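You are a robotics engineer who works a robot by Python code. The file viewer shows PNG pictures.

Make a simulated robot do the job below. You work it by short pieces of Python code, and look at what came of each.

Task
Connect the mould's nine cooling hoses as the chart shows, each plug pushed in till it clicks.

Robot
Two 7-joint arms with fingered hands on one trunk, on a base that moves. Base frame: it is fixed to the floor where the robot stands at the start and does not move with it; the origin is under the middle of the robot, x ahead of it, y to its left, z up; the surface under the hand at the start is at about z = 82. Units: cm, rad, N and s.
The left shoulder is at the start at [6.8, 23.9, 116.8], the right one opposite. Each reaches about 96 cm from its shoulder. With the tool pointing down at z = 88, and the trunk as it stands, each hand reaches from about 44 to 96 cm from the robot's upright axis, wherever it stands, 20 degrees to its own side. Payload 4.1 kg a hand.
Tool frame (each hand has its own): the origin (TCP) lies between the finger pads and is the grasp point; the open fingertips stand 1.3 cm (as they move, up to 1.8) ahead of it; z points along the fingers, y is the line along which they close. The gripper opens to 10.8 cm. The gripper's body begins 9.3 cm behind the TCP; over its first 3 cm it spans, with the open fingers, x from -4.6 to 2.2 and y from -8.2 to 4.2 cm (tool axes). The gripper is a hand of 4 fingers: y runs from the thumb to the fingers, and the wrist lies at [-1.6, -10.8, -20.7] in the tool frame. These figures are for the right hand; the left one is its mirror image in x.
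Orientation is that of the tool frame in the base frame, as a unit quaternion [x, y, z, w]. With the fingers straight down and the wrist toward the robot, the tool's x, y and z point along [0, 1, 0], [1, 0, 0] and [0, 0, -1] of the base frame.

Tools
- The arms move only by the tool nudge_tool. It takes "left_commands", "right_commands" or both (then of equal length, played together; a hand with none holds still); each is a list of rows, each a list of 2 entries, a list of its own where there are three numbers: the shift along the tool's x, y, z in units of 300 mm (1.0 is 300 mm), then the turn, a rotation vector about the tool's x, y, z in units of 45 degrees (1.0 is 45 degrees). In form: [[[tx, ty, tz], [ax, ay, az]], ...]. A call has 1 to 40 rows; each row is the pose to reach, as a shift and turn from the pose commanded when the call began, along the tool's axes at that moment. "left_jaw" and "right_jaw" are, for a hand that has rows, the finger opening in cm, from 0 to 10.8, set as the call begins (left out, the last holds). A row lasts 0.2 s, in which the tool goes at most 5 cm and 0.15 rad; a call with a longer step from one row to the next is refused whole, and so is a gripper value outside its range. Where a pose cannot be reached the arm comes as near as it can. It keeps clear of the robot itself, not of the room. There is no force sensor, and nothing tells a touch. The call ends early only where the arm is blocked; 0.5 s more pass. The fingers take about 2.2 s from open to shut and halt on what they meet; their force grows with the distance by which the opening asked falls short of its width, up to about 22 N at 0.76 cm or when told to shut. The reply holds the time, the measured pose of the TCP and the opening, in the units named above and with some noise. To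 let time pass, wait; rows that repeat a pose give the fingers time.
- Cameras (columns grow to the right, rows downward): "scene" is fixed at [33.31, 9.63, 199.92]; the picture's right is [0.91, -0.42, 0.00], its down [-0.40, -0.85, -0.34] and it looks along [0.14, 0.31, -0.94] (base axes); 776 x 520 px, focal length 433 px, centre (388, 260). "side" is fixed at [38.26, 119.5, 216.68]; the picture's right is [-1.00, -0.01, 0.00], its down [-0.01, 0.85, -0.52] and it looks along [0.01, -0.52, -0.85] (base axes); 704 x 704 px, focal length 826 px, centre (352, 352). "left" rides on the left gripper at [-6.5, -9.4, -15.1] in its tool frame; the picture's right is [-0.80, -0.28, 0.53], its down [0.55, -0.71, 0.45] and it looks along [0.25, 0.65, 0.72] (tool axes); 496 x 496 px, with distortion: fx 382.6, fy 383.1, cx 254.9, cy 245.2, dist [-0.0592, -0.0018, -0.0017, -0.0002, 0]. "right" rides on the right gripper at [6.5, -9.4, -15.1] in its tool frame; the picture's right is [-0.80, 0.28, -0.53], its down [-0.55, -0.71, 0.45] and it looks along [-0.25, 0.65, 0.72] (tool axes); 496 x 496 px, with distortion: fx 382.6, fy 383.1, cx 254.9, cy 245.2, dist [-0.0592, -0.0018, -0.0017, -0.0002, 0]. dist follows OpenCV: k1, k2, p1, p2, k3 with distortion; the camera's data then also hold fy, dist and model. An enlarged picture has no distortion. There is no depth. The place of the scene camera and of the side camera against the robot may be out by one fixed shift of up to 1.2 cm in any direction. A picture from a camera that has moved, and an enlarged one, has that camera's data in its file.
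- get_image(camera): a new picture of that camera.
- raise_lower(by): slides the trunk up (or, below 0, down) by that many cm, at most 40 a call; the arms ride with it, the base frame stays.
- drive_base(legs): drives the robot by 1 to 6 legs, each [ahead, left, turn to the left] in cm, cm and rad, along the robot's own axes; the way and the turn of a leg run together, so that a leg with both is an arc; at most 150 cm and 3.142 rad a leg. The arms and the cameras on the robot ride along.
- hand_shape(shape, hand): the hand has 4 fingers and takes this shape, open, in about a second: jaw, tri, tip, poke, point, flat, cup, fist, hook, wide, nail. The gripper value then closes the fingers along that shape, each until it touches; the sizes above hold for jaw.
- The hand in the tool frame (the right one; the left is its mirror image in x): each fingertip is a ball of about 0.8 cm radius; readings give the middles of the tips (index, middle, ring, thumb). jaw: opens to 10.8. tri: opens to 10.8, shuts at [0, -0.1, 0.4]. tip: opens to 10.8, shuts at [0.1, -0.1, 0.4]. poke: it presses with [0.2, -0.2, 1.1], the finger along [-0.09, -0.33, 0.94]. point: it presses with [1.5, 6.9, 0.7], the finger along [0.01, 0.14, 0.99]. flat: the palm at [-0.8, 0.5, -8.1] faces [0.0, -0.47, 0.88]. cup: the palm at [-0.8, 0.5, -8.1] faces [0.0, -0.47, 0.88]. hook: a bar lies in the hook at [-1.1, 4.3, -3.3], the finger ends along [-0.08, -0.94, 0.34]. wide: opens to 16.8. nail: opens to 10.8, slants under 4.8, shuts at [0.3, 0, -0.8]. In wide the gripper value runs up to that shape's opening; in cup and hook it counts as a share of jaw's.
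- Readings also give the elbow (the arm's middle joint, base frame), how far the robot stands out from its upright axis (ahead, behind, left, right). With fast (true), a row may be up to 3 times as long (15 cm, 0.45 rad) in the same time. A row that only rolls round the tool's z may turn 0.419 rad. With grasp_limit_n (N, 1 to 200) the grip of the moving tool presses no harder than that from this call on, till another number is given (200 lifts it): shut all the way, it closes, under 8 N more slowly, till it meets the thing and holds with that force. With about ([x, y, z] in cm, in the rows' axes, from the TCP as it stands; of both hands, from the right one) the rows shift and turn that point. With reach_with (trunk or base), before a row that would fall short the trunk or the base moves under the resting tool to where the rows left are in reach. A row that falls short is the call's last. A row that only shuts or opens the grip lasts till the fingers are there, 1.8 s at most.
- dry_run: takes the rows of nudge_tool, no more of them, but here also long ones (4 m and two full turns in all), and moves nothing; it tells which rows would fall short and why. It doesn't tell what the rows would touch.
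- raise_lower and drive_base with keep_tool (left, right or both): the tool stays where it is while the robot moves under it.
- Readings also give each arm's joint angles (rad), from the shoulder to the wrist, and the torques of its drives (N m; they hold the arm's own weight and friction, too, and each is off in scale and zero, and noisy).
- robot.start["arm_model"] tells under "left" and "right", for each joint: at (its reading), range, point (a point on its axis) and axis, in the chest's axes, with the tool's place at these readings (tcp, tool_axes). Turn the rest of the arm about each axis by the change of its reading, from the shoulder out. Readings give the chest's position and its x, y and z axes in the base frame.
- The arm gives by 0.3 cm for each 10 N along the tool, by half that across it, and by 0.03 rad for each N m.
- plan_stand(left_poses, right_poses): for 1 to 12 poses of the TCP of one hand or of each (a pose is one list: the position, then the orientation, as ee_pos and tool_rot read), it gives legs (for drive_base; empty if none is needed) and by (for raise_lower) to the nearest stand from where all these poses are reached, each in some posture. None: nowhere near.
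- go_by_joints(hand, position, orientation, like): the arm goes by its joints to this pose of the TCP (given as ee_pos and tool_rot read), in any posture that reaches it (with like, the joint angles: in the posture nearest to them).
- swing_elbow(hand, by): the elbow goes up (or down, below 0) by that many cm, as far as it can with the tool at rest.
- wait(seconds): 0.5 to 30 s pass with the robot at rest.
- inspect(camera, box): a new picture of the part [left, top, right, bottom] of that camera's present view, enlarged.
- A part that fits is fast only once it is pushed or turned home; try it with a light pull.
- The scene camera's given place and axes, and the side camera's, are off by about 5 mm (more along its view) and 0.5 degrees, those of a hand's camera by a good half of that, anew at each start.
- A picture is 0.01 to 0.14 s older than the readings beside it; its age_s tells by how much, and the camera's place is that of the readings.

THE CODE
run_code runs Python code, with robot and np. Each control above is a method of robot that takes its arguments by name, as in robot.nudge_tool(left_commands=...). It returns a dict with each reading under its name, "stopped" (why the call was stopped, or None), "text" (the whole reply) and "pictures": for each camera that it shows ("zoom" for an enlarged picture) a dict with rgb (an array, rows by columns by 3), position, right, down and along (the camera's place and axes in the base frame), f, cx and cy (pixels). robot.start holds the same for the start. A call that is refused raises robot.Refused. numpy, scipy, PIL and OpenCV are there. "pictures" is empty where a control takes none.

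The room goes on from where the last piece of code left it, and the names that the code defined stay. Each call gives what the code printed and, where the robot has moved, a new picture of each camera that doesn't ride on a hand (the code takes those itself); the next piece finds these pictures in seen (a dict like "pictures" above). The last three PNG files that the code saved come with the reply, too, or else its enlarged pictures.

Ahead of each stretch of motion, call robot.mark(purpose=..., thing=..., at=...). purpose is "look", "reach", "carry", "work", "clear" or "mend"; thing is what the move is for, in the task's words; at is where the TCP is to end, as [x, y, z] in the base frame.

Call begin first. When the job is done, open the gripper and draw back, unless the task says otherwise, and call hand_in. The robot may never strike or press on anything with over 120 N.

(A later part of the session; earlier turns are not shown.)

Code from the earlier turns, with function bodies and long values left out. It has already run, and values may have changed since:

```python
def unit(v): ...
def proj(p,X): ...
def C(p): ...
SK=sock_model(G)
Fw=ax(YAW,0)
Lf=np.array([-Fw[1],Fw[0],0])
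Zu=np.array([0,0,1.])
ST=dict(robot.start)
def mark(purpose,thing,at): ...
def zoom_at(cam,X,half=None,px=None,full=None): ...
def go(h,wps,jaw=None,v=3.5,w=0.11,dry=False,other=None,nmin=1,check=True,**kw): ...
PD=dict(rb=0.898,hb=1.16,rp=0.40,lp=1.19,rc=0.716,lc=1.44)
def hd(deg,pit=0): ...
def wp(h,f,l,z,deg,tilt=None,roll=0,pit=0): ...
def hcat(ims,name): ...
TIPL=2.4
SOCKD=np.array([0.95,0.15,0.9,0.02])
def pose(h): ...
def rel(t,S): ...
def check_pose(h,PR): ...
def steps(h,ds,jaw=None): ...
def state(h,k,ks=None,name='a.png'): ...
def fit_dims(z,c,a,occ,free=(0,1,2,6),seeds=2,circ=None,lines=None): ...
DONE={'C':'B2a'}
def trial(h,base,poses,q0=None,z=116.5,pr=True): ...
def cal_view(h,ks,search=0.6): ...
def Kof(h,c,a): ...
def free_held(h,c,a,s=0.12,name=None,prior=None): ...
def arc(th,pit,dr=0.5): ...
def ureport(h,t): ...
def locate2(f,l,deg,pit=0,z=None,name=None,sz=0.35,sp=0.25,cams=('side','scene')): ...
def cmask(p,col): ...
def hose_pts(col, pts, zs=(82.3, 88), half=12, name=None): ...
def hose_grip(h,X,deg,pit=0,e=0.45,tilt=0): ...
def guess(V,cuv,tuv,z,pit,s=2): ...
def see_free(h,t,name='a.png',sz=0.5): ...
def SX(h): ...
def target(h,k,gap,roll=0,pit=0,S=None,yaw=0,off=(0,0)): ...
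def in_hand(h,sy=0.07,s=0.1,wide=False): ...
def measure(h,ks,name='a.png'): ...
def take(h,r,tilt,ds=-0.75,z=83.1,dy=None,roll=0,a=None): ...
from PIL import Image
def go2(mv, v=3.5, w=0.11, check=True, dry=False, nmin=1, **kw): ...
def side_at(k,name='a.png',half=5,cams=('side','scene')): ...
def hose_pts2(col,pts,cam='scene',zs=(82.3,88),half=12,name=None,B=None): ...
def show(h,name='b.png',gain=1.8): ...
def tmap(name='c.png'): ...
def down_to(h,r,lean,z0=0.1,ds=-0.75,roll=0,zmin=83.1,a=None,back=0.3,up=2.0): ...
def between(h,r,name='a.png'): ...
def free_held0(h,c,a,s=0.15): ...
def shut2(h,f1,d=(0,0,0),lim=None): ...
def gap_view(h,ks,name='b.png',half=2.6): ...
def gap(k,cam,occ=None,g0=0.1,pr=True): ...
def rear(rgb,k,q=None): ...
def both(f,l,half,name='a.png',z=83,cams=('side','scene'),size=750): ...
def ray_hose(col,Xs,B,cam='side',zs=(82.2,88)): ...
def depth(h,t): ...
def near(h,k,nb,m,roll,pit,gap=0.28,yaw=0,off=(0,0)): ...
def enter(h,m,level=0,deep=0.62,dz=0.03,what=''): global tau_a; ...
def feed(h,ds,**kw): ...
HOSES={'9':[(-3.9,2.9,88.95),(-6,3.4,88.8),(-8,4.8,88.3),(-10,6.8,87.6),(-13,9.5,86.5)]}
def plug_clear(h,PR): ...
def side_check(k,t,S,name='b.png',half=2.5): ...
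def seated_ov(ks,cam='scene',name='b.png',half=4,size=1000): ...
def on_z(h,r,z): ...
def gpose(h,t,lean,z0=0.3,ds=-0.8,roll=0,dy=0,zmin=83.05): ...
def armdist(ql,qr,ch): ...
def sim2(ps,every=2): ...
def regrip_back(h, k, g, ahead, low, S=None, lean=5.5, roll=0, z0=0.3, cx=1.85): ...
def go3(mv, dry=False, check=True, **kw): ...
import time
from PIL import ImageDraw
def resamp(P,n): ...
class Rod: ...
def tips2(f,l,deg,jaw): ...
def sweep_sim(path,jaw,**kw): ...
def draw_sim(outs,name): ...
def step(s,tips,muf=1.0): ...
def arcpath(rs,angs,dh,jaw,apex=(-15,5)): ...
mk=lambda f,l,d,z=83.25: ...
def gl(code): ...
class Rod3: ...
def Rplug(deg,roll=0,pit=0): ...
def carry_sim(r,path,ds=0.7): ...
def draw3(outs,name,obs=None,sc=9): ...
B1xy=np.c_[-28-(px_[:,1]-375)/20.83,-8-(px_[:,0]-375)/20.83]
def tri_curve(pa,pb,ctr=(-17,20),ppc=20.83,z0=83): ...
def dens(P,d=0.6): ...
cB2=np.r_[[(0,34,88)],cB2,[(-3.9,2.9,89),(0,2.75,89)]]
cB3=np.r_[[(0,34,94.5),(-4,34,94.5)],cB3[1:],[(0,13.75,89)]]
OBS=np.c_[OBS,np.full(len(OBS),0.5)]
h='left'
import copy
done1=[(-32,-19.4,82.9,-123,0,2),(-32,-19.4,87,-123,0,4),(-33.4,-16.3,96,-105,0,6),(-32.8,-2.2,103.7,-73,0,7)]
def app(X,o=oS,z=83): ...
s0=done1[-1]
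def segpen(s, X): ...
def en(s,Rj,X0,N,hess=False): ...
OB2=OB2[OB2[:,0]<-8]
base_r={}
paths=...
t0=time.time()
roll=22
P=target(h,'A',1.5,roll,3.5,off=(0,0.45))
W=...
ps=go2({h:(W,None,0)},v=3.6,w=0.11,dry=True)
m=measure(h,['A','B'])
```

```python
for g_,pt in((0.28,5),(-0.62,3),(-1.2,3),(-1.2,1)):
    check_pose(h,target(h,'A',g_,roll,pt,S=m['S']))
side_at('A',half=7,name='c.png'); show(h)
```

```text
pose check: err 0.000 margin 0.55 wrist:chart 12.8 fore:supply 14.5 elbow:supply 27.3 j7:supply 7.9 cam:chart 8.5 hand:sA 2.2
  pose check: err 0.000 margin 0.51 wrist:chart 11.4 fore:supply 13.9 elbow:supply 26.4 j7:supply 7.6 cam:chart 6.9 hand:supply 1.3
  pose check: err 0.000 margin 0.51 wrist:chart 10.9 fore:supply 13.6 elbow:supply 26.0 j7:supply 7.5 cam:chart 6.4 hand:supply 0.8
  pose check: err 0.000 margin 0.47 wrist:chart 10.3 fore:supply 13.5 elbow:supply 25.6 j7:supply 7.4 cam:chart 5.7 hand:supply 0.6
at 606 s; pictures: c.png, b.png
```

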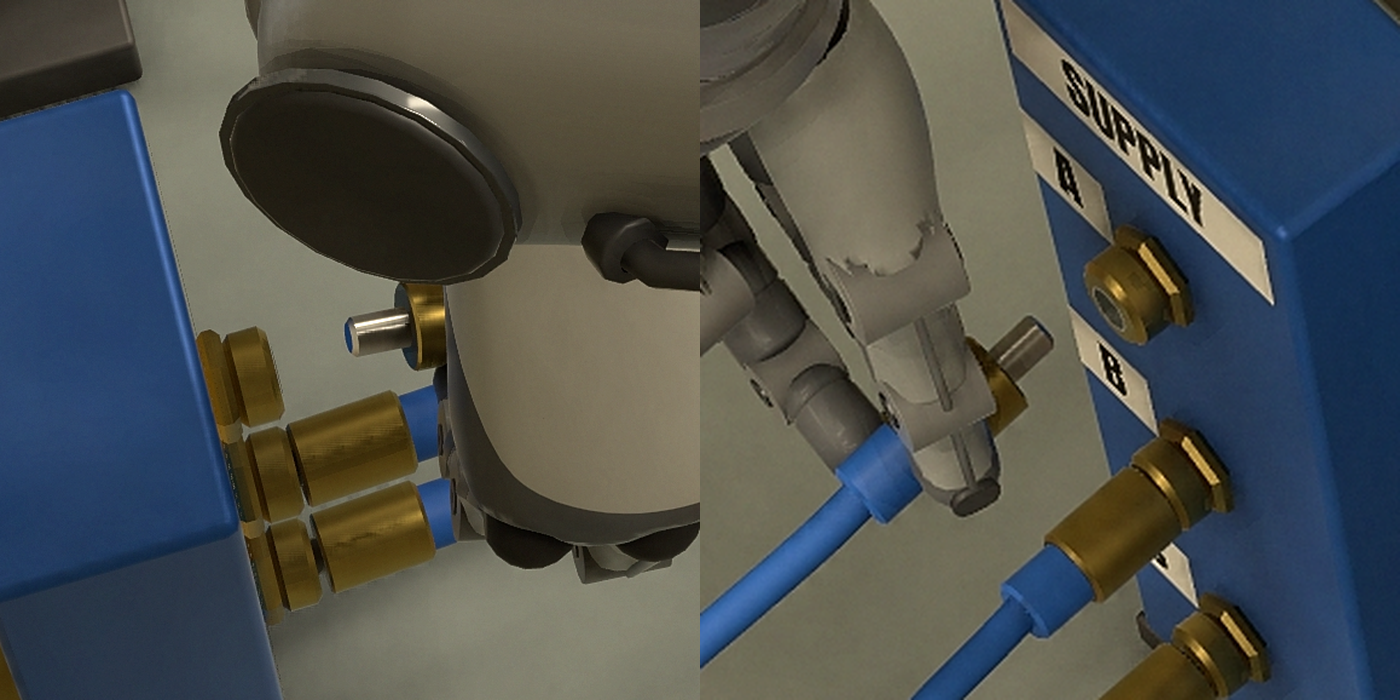

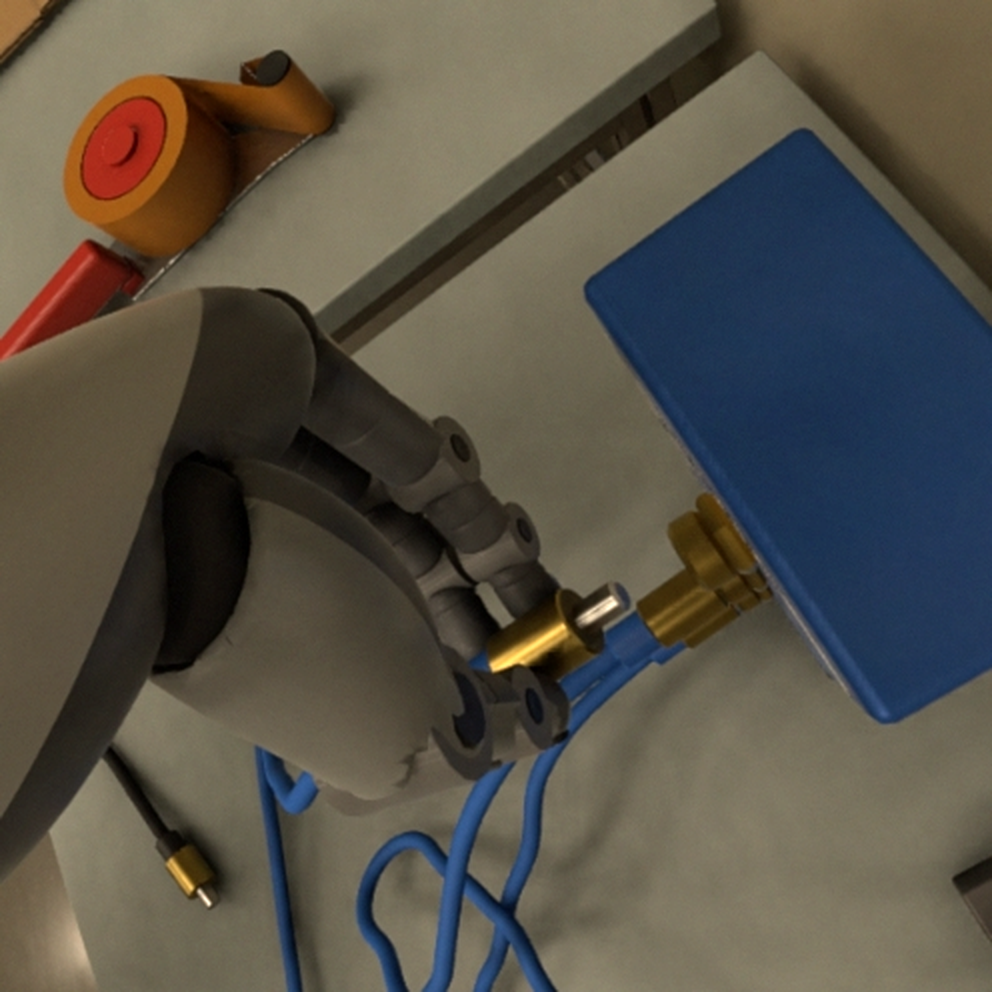

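```python
m=near(h,'A','B',m,roll,4.0,gap=0.3,off=(0,-0.05))
```

```text
left n=2 at [ -3.558  34.321 101.002] err [ 0.026 -0.01  -0.02 ] rot [0.001 0.002 0.003] w 0.84
  sock ['A', 'B'] d(f,l,z) [ 0.037 -0.05   0.037]  q 0.23
  t 606.4 held q 0.83 K 0.02 w 0.84  in tool: c [-0.934 -0.39   0.241] tilt -10.2 yaw -3.0 | bench [ -2.638  33.863 100.841] hd 0.7 pitch 5.3
  pin tip from the mouth: f -0.29 l -0.09 z 0.05 | yaw 0.7 pitch 5.3
  tips below the axis [ 0.188 -0.271 -0.107] [[-1.04, 1.08, 0.41], [1.01, 0.95, 0.32], [-0.01, -1.6, 0.3]]
at 606 s; pictures: scene, side, a.png
```

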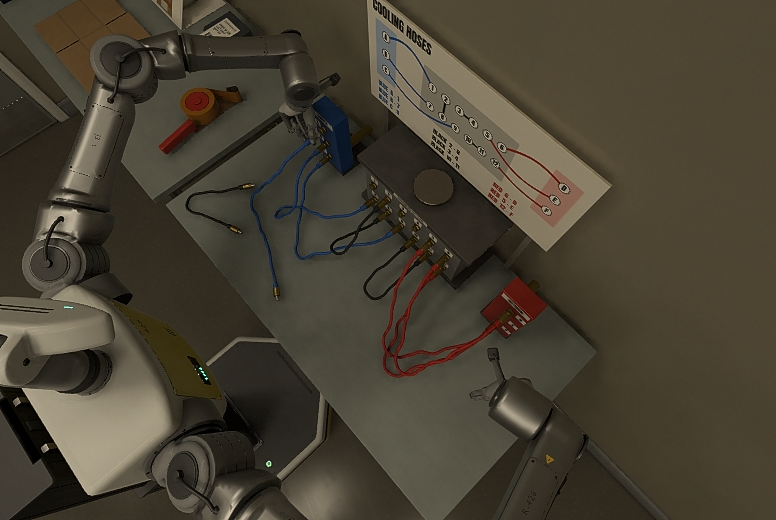

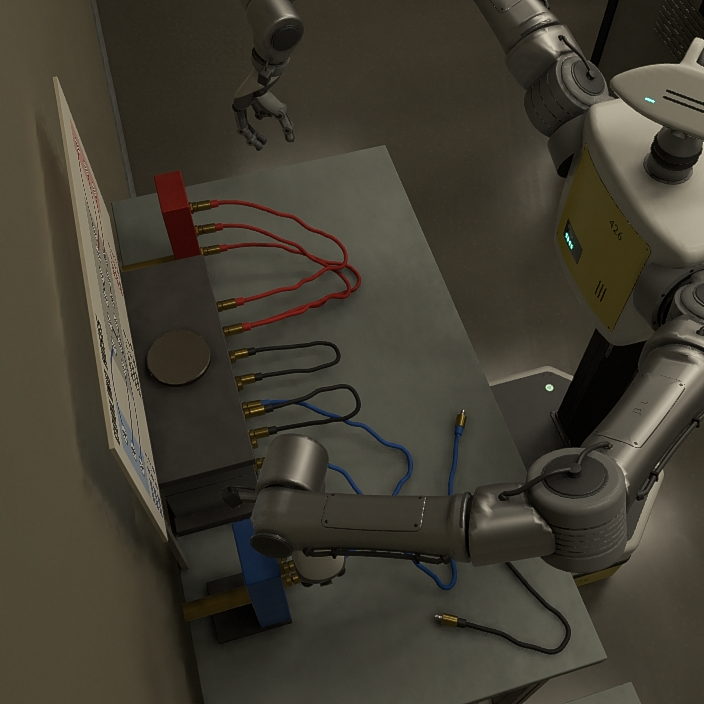

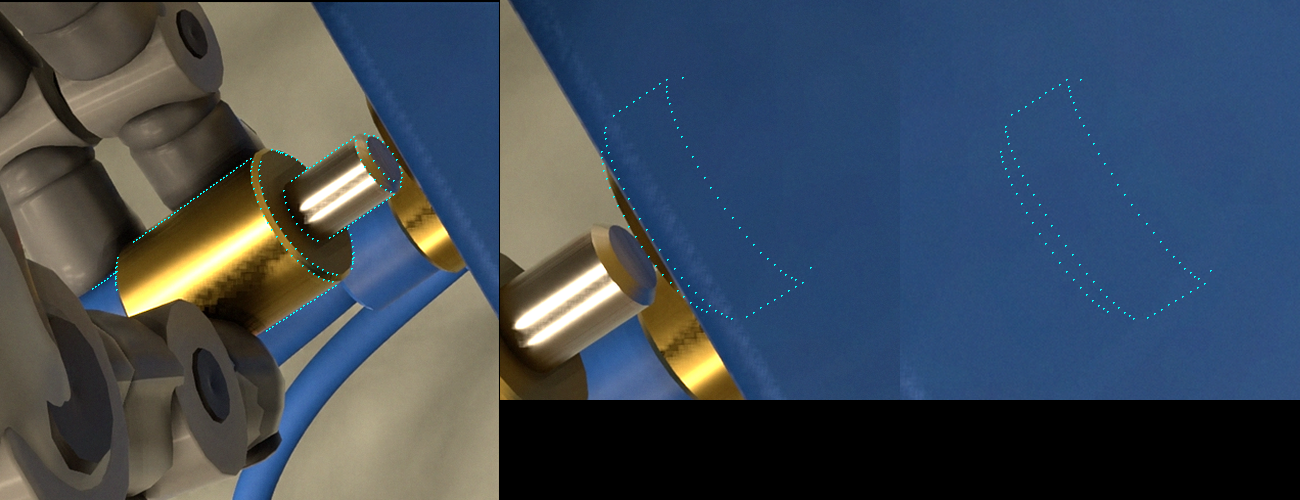

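```python
SA=SK['A']+Fw*-0.007+Lf*-0.144+Zu*0.037
tip=rel(m['t'],SA);m['S']=SA;m['tip']=np.array([tip@Fw,tip@Lf,tip[2]])
ims=[]
for cam in('side','scene'):
    z=zoom_at(cam,SK['A']-Fw*0.3,half=2.5);q=C(z);uv=proj(q,SK['A']-Fw*0.3);pp=2.0*q['f']/((SK['A']-q['position'])@q['along'])
    im=Image.fromarray(np.clip(z['rgb']*2.0,0,255).astype(np.uint8)).crop((int(uv[0]-pp),int(uv[1]-pp),int(uv[0]+pp),int(uv[1]+pp))).resize((700,700),Image.LANCZOS);d=ImageDraw.Draw(im)
    T_=lambda X:tuple((proj(q,X)-np.array([int(uv[0]-pp),int(uv[1]-pp)]))*700/(int(uv[0]+pp)-int(uv[0]-pp)))
    for c0,rr,col in((SK['A'],0.42,'cyan'),(SK['A']+tip,0.33,'red')):
        for a in np.linspace(0,6.28,24): x,y=T_(c0+rr*(Lf*np.cos(a)+Zu*np.sin(a)));d.ellipse([x-1.5,y-1.5,x+1.5,y+1.5],fill=col)
    ims.append(im)
hcat(ims,'a.png')
```

```text
pin tip from the mouth: f -0.25 l 0.00 z 0.05 | yaw 0.7 pitch 5.3
at 606 s; pictures: a.png
```

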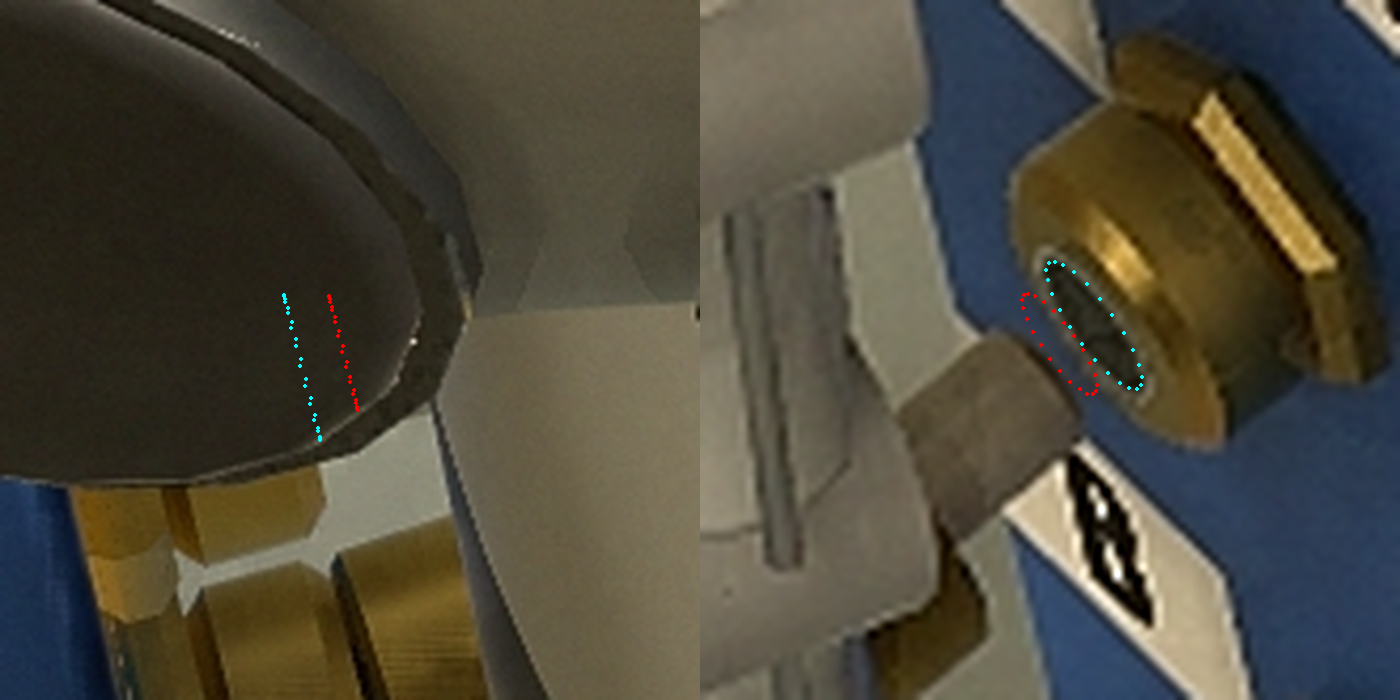

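```python
im=Image.open('c.png');ims=[]
for j,cam in enumerate(('side','scene')):
    q=C(zoom_at(cam,SK['A']-Fw*1.5,half=7));uv=proj(q,SK['A']-Fw*1.5);pp=7*q['f']/((SK['A']-q['position'])@q['along'])
    o0=np.array([int(uv[0]-pp),int(uv[1]-pp)]);sc=700/np.array([int(uv[0]+pp)-o0[0],int(uv[1]+pp)-o0[1]])
    T0=lambda X:(proj(q,X)-o0)*sc
    cc=T0(SK['A']-Fw*1.0).round().astype(int);cr=im.crop((cc[0]-110+700*j,cc[1]-110,cc[0]+110+700*j,cc[1]+110)).resize((770,770),Image.LANCZOS);d=ImageDraw.Draw(cr)
    T_=lambda X:(T0(X)-cc+110)*3.5
    tp=SK['A']+Fw*-1.5+Lf*-0.01+Zu*0.92;A_=hd(-0.8,12.1);u_=unit(np.cross(A_,Zu));v_=np.cross(u_,A_)
    for c0,rr,col,e1,e2 in((SK['A'],0.42,'cyan',Lf,Zu),(SK['A']+Fw*0.2,0.95,'cyan',Lf,Zu),(tp,0.33,'red',u_,v_),(tp-A_*0.12,0.42,'red',u_,v_),(tp-A_*1.2,0.88,'red',u_,v_)):
        for a in np.linspace(0,6.28,30): x,y=T_(c0+rr*(e1*np.cos(a)+e2*np.sin(a)));d.ellipse([x-1.5,y-1.5,x+1.5,y+1.5],fill=col)
    print(cam,'px per cm f,l,z',[(T_(tp+e)-T_(tp)).round(0) for e in(Fw,Lf,Zu)]);ims.append(cr)
hcat(ims,'a.png');print(PD,SOCKD,TIPL)
```

```text
side px per cm f,l,z [array([-171.,   48.]), array([ 44., 166.]), array([-10., -57.])]
scene px per cm f,l,z [array([ 137., -100.]), array([-112., -110.]), array([ -28., -108.])]
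{'rb': 0.898, 'hb': 1.16, 'rp': 0.4, 'lp': 1.19, 'rc': 0.716, 'lc': 1.44} [0.95 0.15 0.9  0.02] 2.4
at 606 s; pictures: a.png
```

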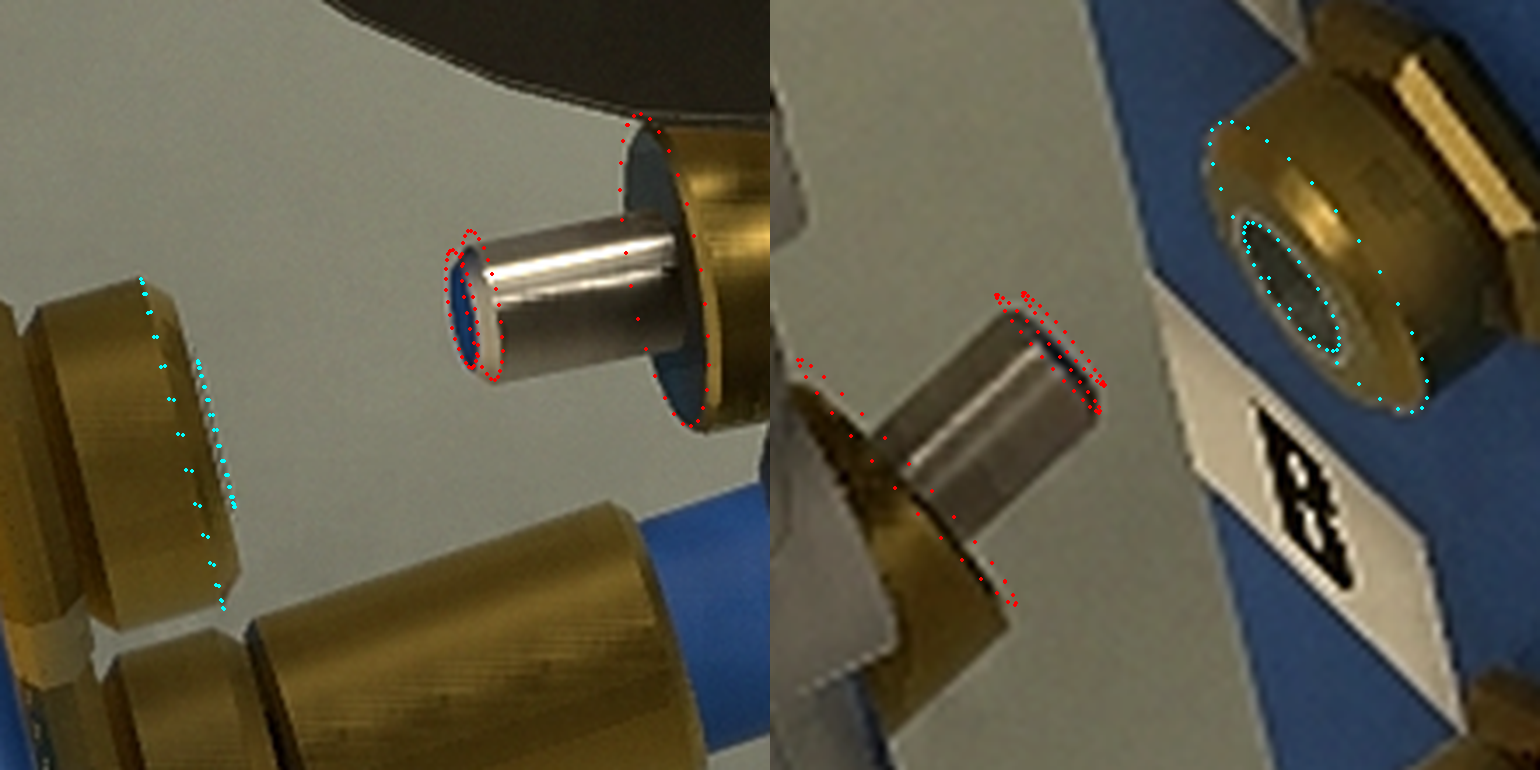

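```python
m['tip']=np.array([-0.3,0.0,-0.12])
enter(h,m,level=2.5,dz=0.02,what='the blue plug into socket A')
t=in_hand(h);rel(t,SA);depth(h,t);side_at('A',half=3.5,name='b.png');hcat([t['ov']],'a.png')
```

```text
feed: asked [ 0.921 -0.     0.284] went [ 0.804 -0.062  0.194] force change [ 3.8 -0.9  1.5] total [ 3.8 -0.9  1.5] w 0.83
  t 607.5 held q 0.54 K 0.06 w 0.83  in tool: c [-0.876 -0.324  0.312] tilt -10.5 yaw -1.1 | bench [ -1.849  33.894 100.972] hd 2.7 pitch 2.1
  pin tip from the mouth: f 0.55 l 0.12 z 0.05 | yaw 2.7 pitch 2.1
  tips below the axis [ 0.129 -0.341 -0.172] [[-1.04, 1.08, 0.41], [1.01, 0.95, 0.32], [-0.01, -1.6, 0.3]]
at 608 s; pictures: scene, side, b.png, a.png
```

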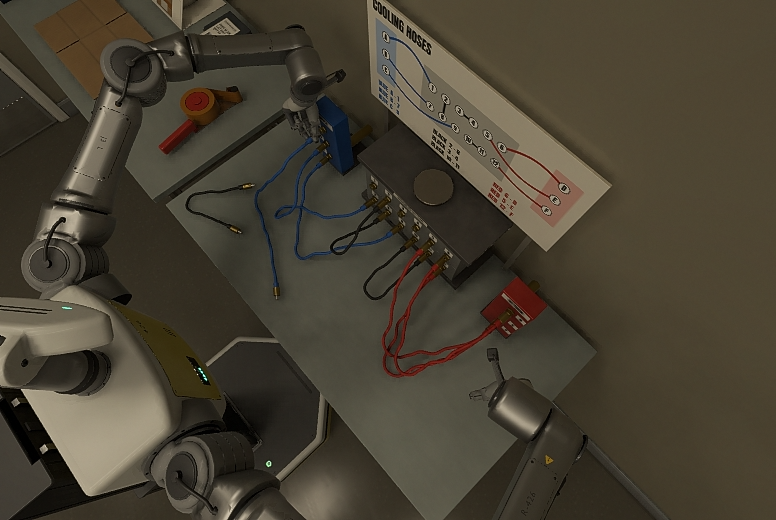

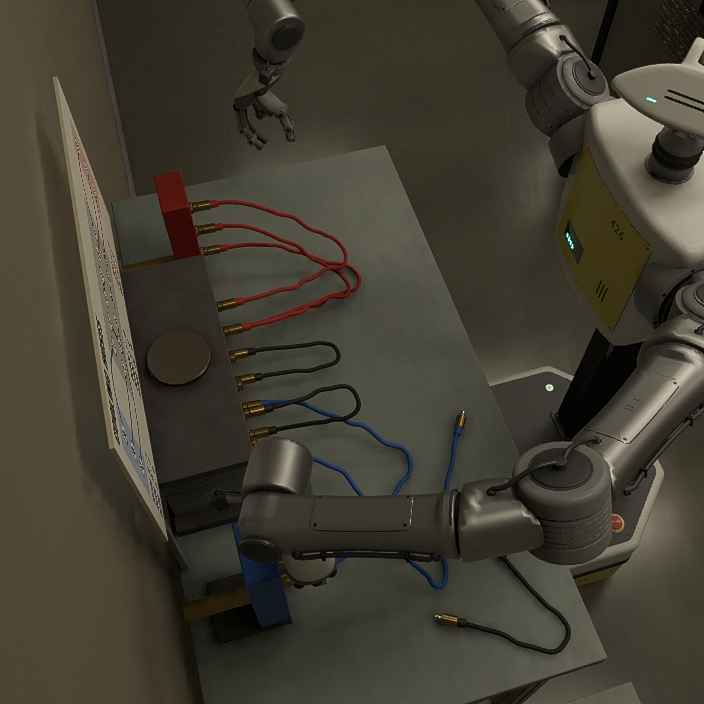

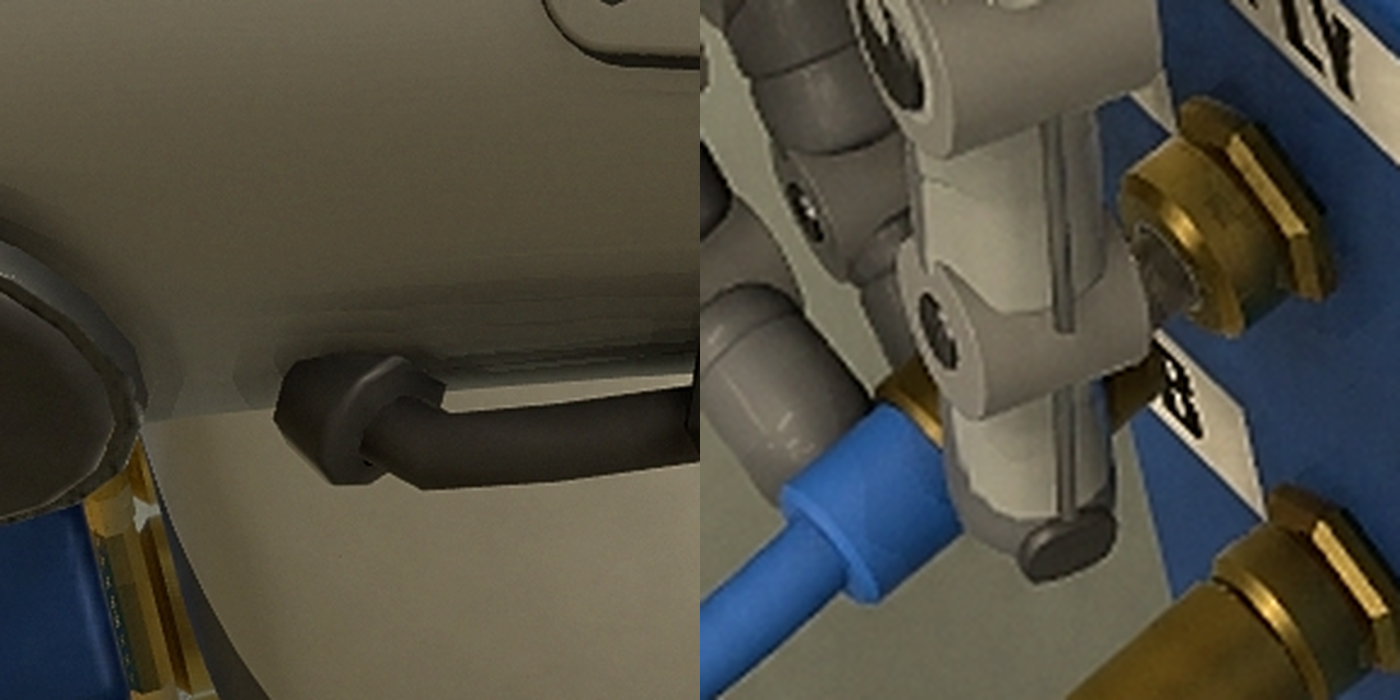

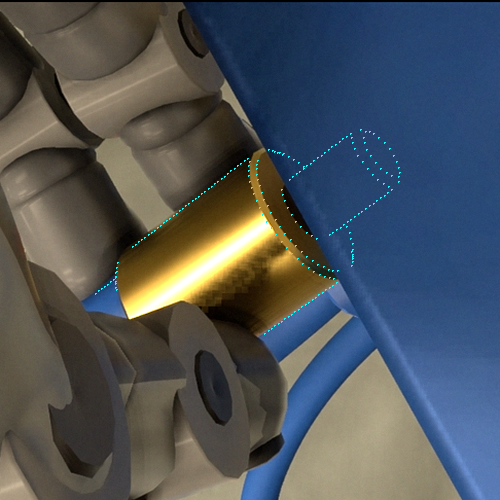

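```python
feed(h,[(0.4,0,0,.6),(0.8,0,0,1.1),(1.15,0,0,1.2),(1.45,0,0,1.2)])
print(ST[h+'_fingertips']);side_at('A',half=3.5,name='b.png');show(h,'a.png')
```

```text
feed: asked [1.453 0.    0.069] went [1.08  0.077 0.083] force change [11.   0.   1.6] total [14.8 -0.8  3.1] w 0.81
[[-1.07, 0.99, 0.36], [1.01, 0.95, 0.32], [2.72, -0.39, -7.1], [-0.01, -1.6, 0.3]]
at 609 s; pictures: scene, side, b.png, a.png
```

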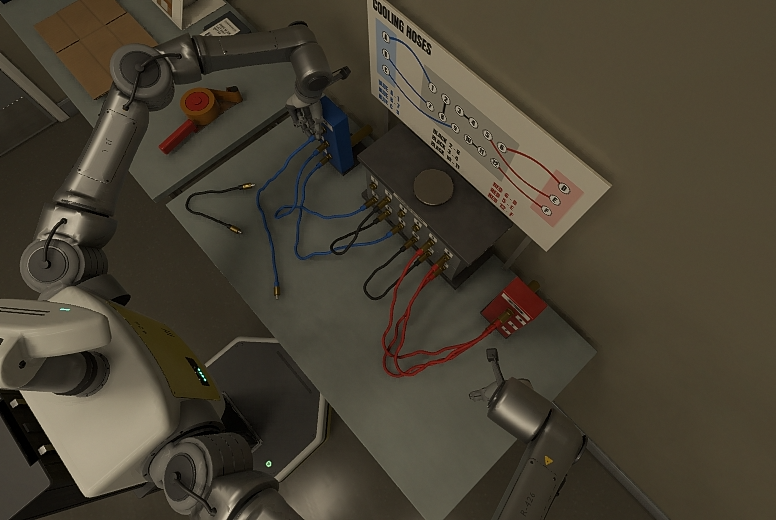

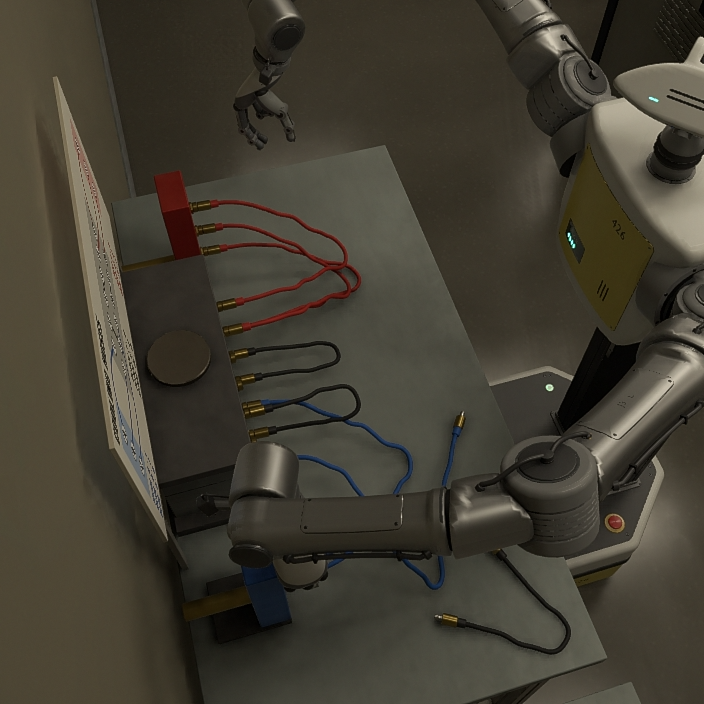

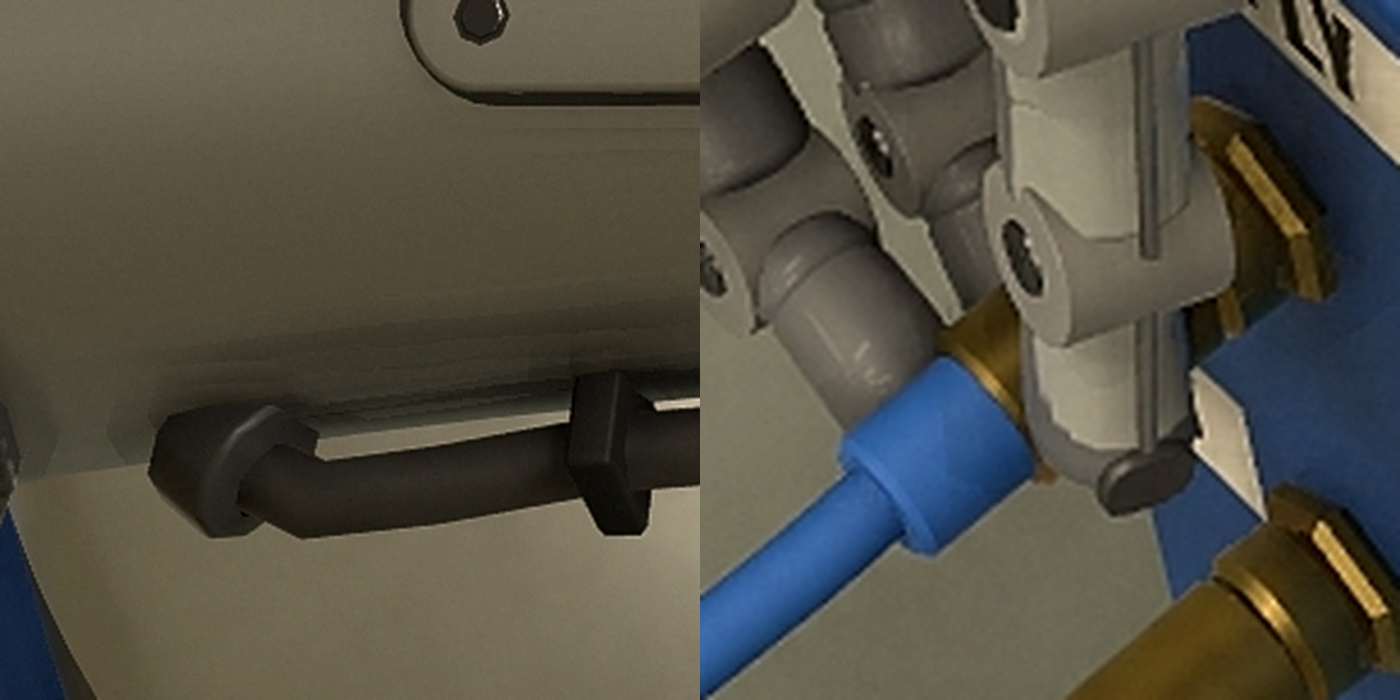

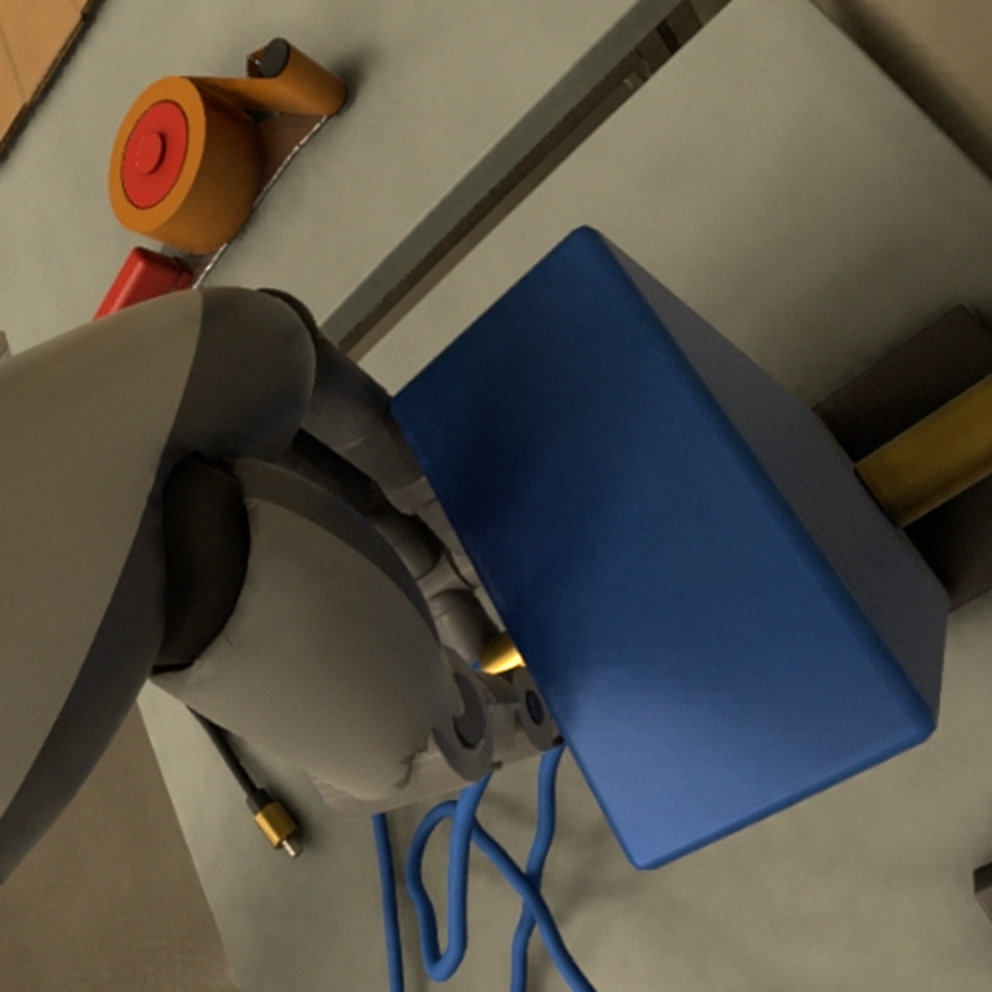

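```python
def seat_scene(k,g=0,half=3.2,cam='scene',size=760):
    S=SK[k];z=zoom_at(cam,S-Fw*1.5,half=half+0.3);q=C(z);uv=proj(q,S-Fw*1.5);pp=half*q['f']/((S-q['position'])@q['along'])
    o0=np.array([int(uv[0]-pp),int(uv[1]-pp)]);n_=int(2*pp)
    im=Image.fromarray(np.clip(z['rgb']*2.0,0,255).astype(np.uint8)).crop((o0[0],o0[1],o0[0]+n_,o0[1]+n_)).resize((size,size),Image.LANCZOS);d=ImageDraw.Draw(im)
    for s_,rr,col in((0.17,0.95,'cyan'),(0.9,0.95,'cyan'),(-g-0.06,0.9,'red'),(-g-2.34,0.9,'red'),(-g-2.4,0.716,'red'),(-g-3.78,0.716,'red')):
        for a in np.linspace(0,6.283,36,endpoint=False):
            e=Lf*np.cos(a)+Zu*np.sin(a)
            if e@unit(q['position']-S)>-0.15: x,y=(proj(q,S+Fw*s_+rr*e)-o0)*size/n_;d.ellipse([x-1.2,y-1.2,x+1.2,y+1.2],fill=col)
    return im
hcat([seat_scene('A'),seat_scene('B')],'a.png')
```

```text
at 609 s; pictures: a.png
```

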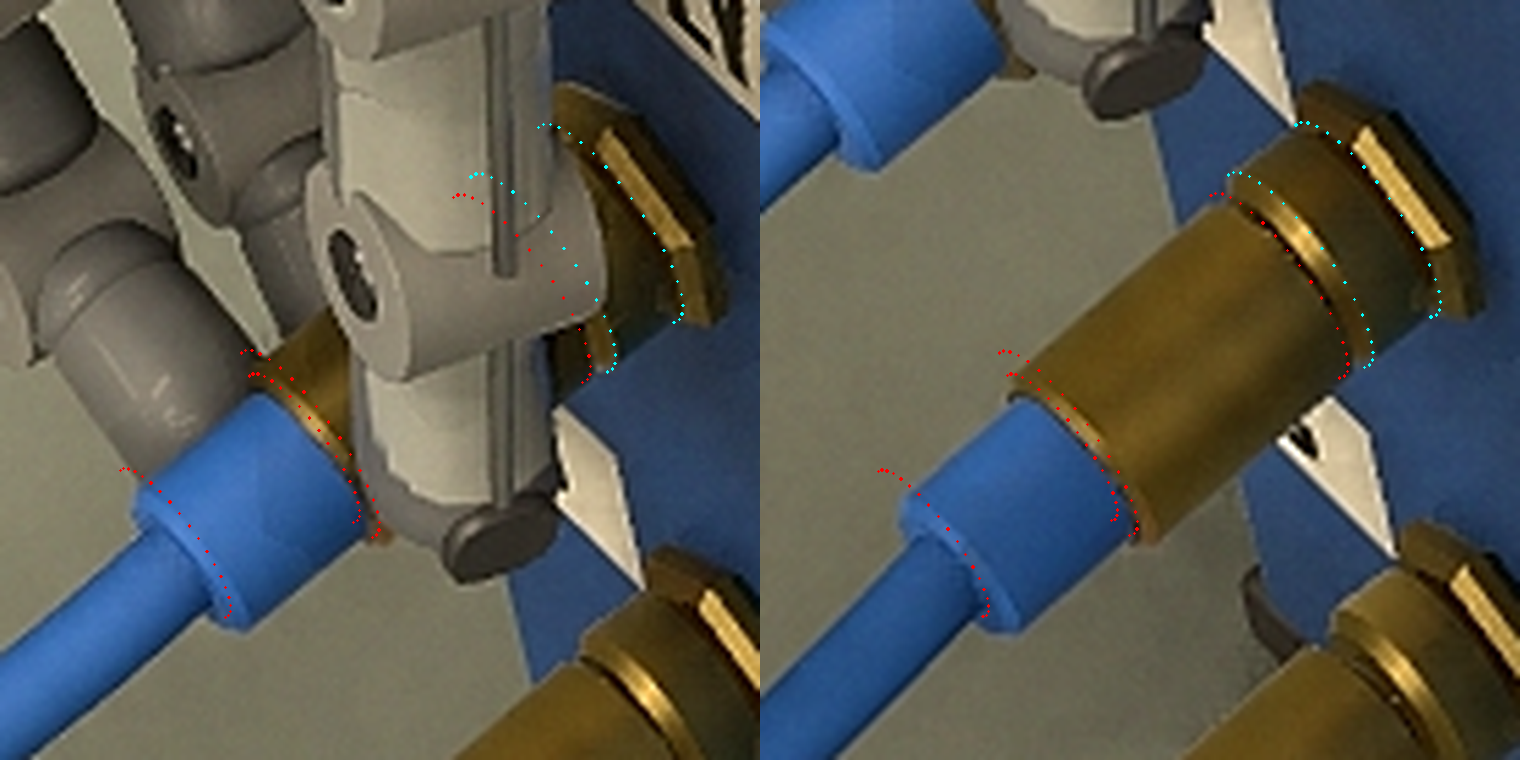

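```python
mark('work','light pull on the plug in socket A',pose(h)[0]-Fw*0.6)
feed(h,[(-0.5,0,0),(-1.0,0,0)]);hcat([seat_scene('A'),seat_scene('B')],'a.png')
tα=locate2(-36.2,13,-125,sz=0.1,name='b.png')
```

```text
feed: asked [-1.  0.  0.] went [-0.167 -0.046  0.009] force change [-21.1  -0.6  -3.9] total [-6.3 -1.6 -0.9] w 0.7
[-36.124  13.328  82.887] hd -125.1 pitch -0.4 inl 127 [80, 94]
at 610 s; pictures: scene, side, a.png, b.png
```

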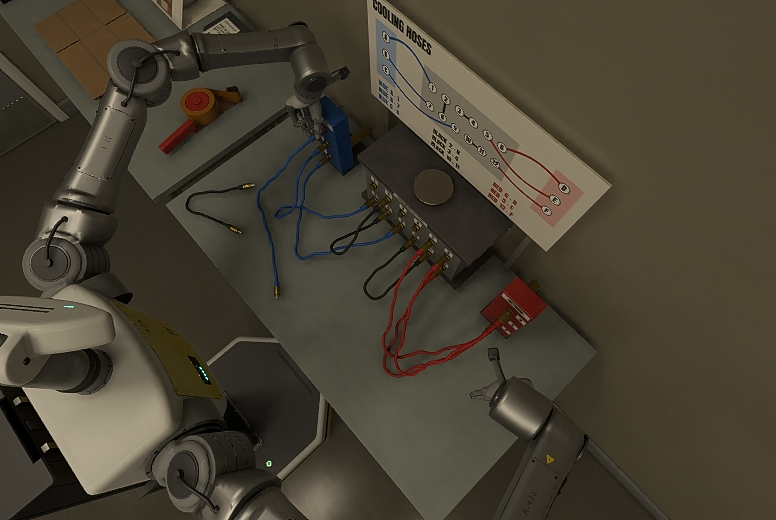

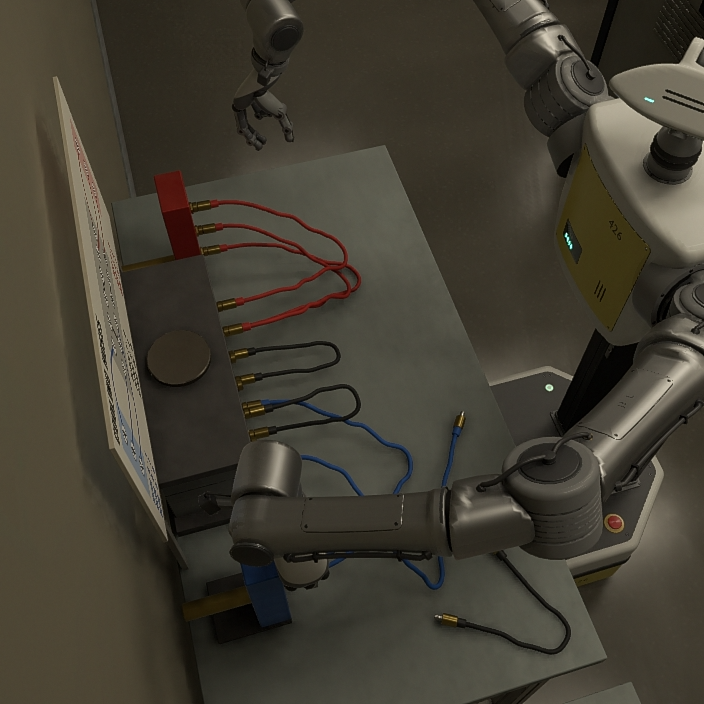

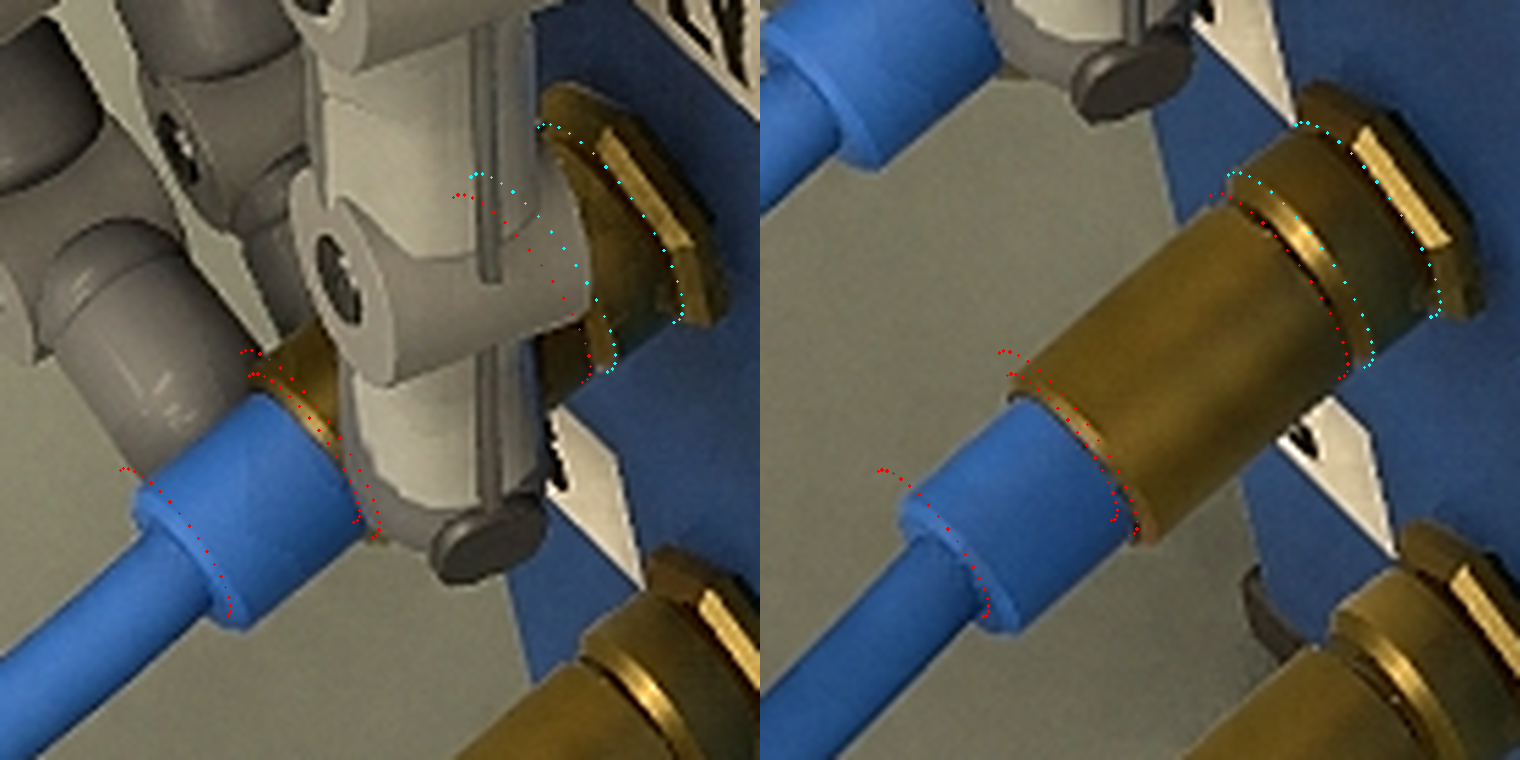

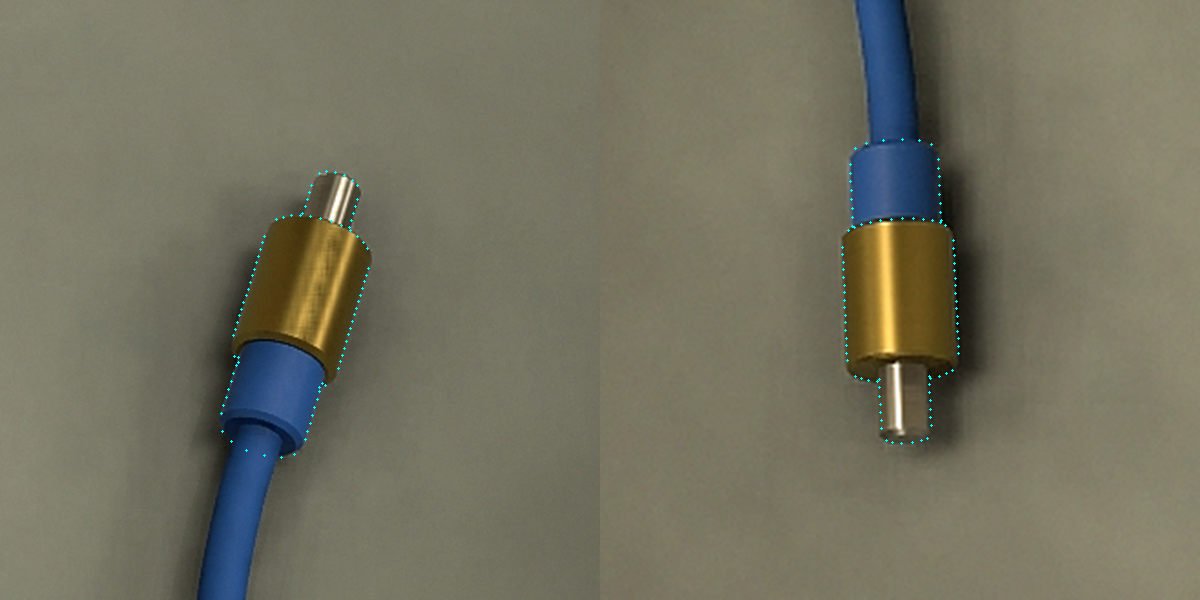

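```python
DONE['A']='B1b'
done2=[s0,(-27,11,106,-70,2,8),(-21,24,106,-50,5,9),(-13,32,104,-18,15,11),(-3.9,34,101.4,-1,22,12),(-2.6,34,100.9,0,22,5),(-1.2,34,101,0,22,2)]
for EI,mp,mu in((8500,17,0.9),(8500,25,0.8),(10000,30,0.8),(10000,20,1.0),(12000,35,0.9)):
    r3=Rod3(B1xy,EI=EI,mp=mp,mu=mu);Xa=carry_sim(r3,done1)[-1];r3.obs=OB2;o_=carry_sim(r3,done2);s_=''
    for X in(Xa,o_[3],o_[-1]):
        a=X[-1]-X[-2];A_=app(X);j=A_[:,1].argmax();s_+=f' | plug {(X[-1]*.7+X[-2]*.3).round(1)[:2]} {np.degrees(np.arctan2(a[1],a[0])):.0f} apex {A_[j,:2].round(1)}'
    print(EI,mp,mu,s_)
print('seen: plug (-40.3,-11) -90 apex (-39.3,18) | plug (-36.5,13) -120 apex (-25,41.2) | plug (-36.1,13.3) -125')
both(-30,42,15)
```

```text
8500 17 0.9  | plug [-38.  -10.8] -82 apex [-39.6  18.2] | plug [-33.2  13.6] -111 apex [-24.5  42.9] | plug [-32.4  13.8] -116 apex [-21.6  42.4]
8500 25 0.8  | plug [-37.8 -11.6] -82 apex [-39.5  17.7] | plug [-33.8  12.5] -112 apex [-25.   41.9] | plug [-33.2  12.8] -117 apex [-22.2  41.3]
10000 30 0.8  | plug [-38.1 -10.9] -82 apex [-40.3  18. ] | plug [-34.   13.1] -112 apex [-24.8  42.3] | plug [-33.4  13.3] -118 apex [-22.   41.7]
10000 20 1.0  | plug [-38.3  -9.9] -82 apex [-40.4  18.5] | plug [-33.4  14.1] -112 apex [-24.3  43.2] | plug [-32.7  14.2] -117 apex [-21.5  42.6]
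12000 35 0.9  | plug [-38.4 -10.1] -82 apex [-41.1  18.3] | plug [-34.2  13.6] -113 apex [-24.6  42.7] | plug [-33.7  13.8] -118 apex [-22.4  42. ]
seen: plug (-40.3,-11) -90 apex (-39.3,18) | plug (-36.5,13) -120 apex (-25,41.2) | plug (-36.1,13.3) -125
at 610 s; pictures: a.png
```

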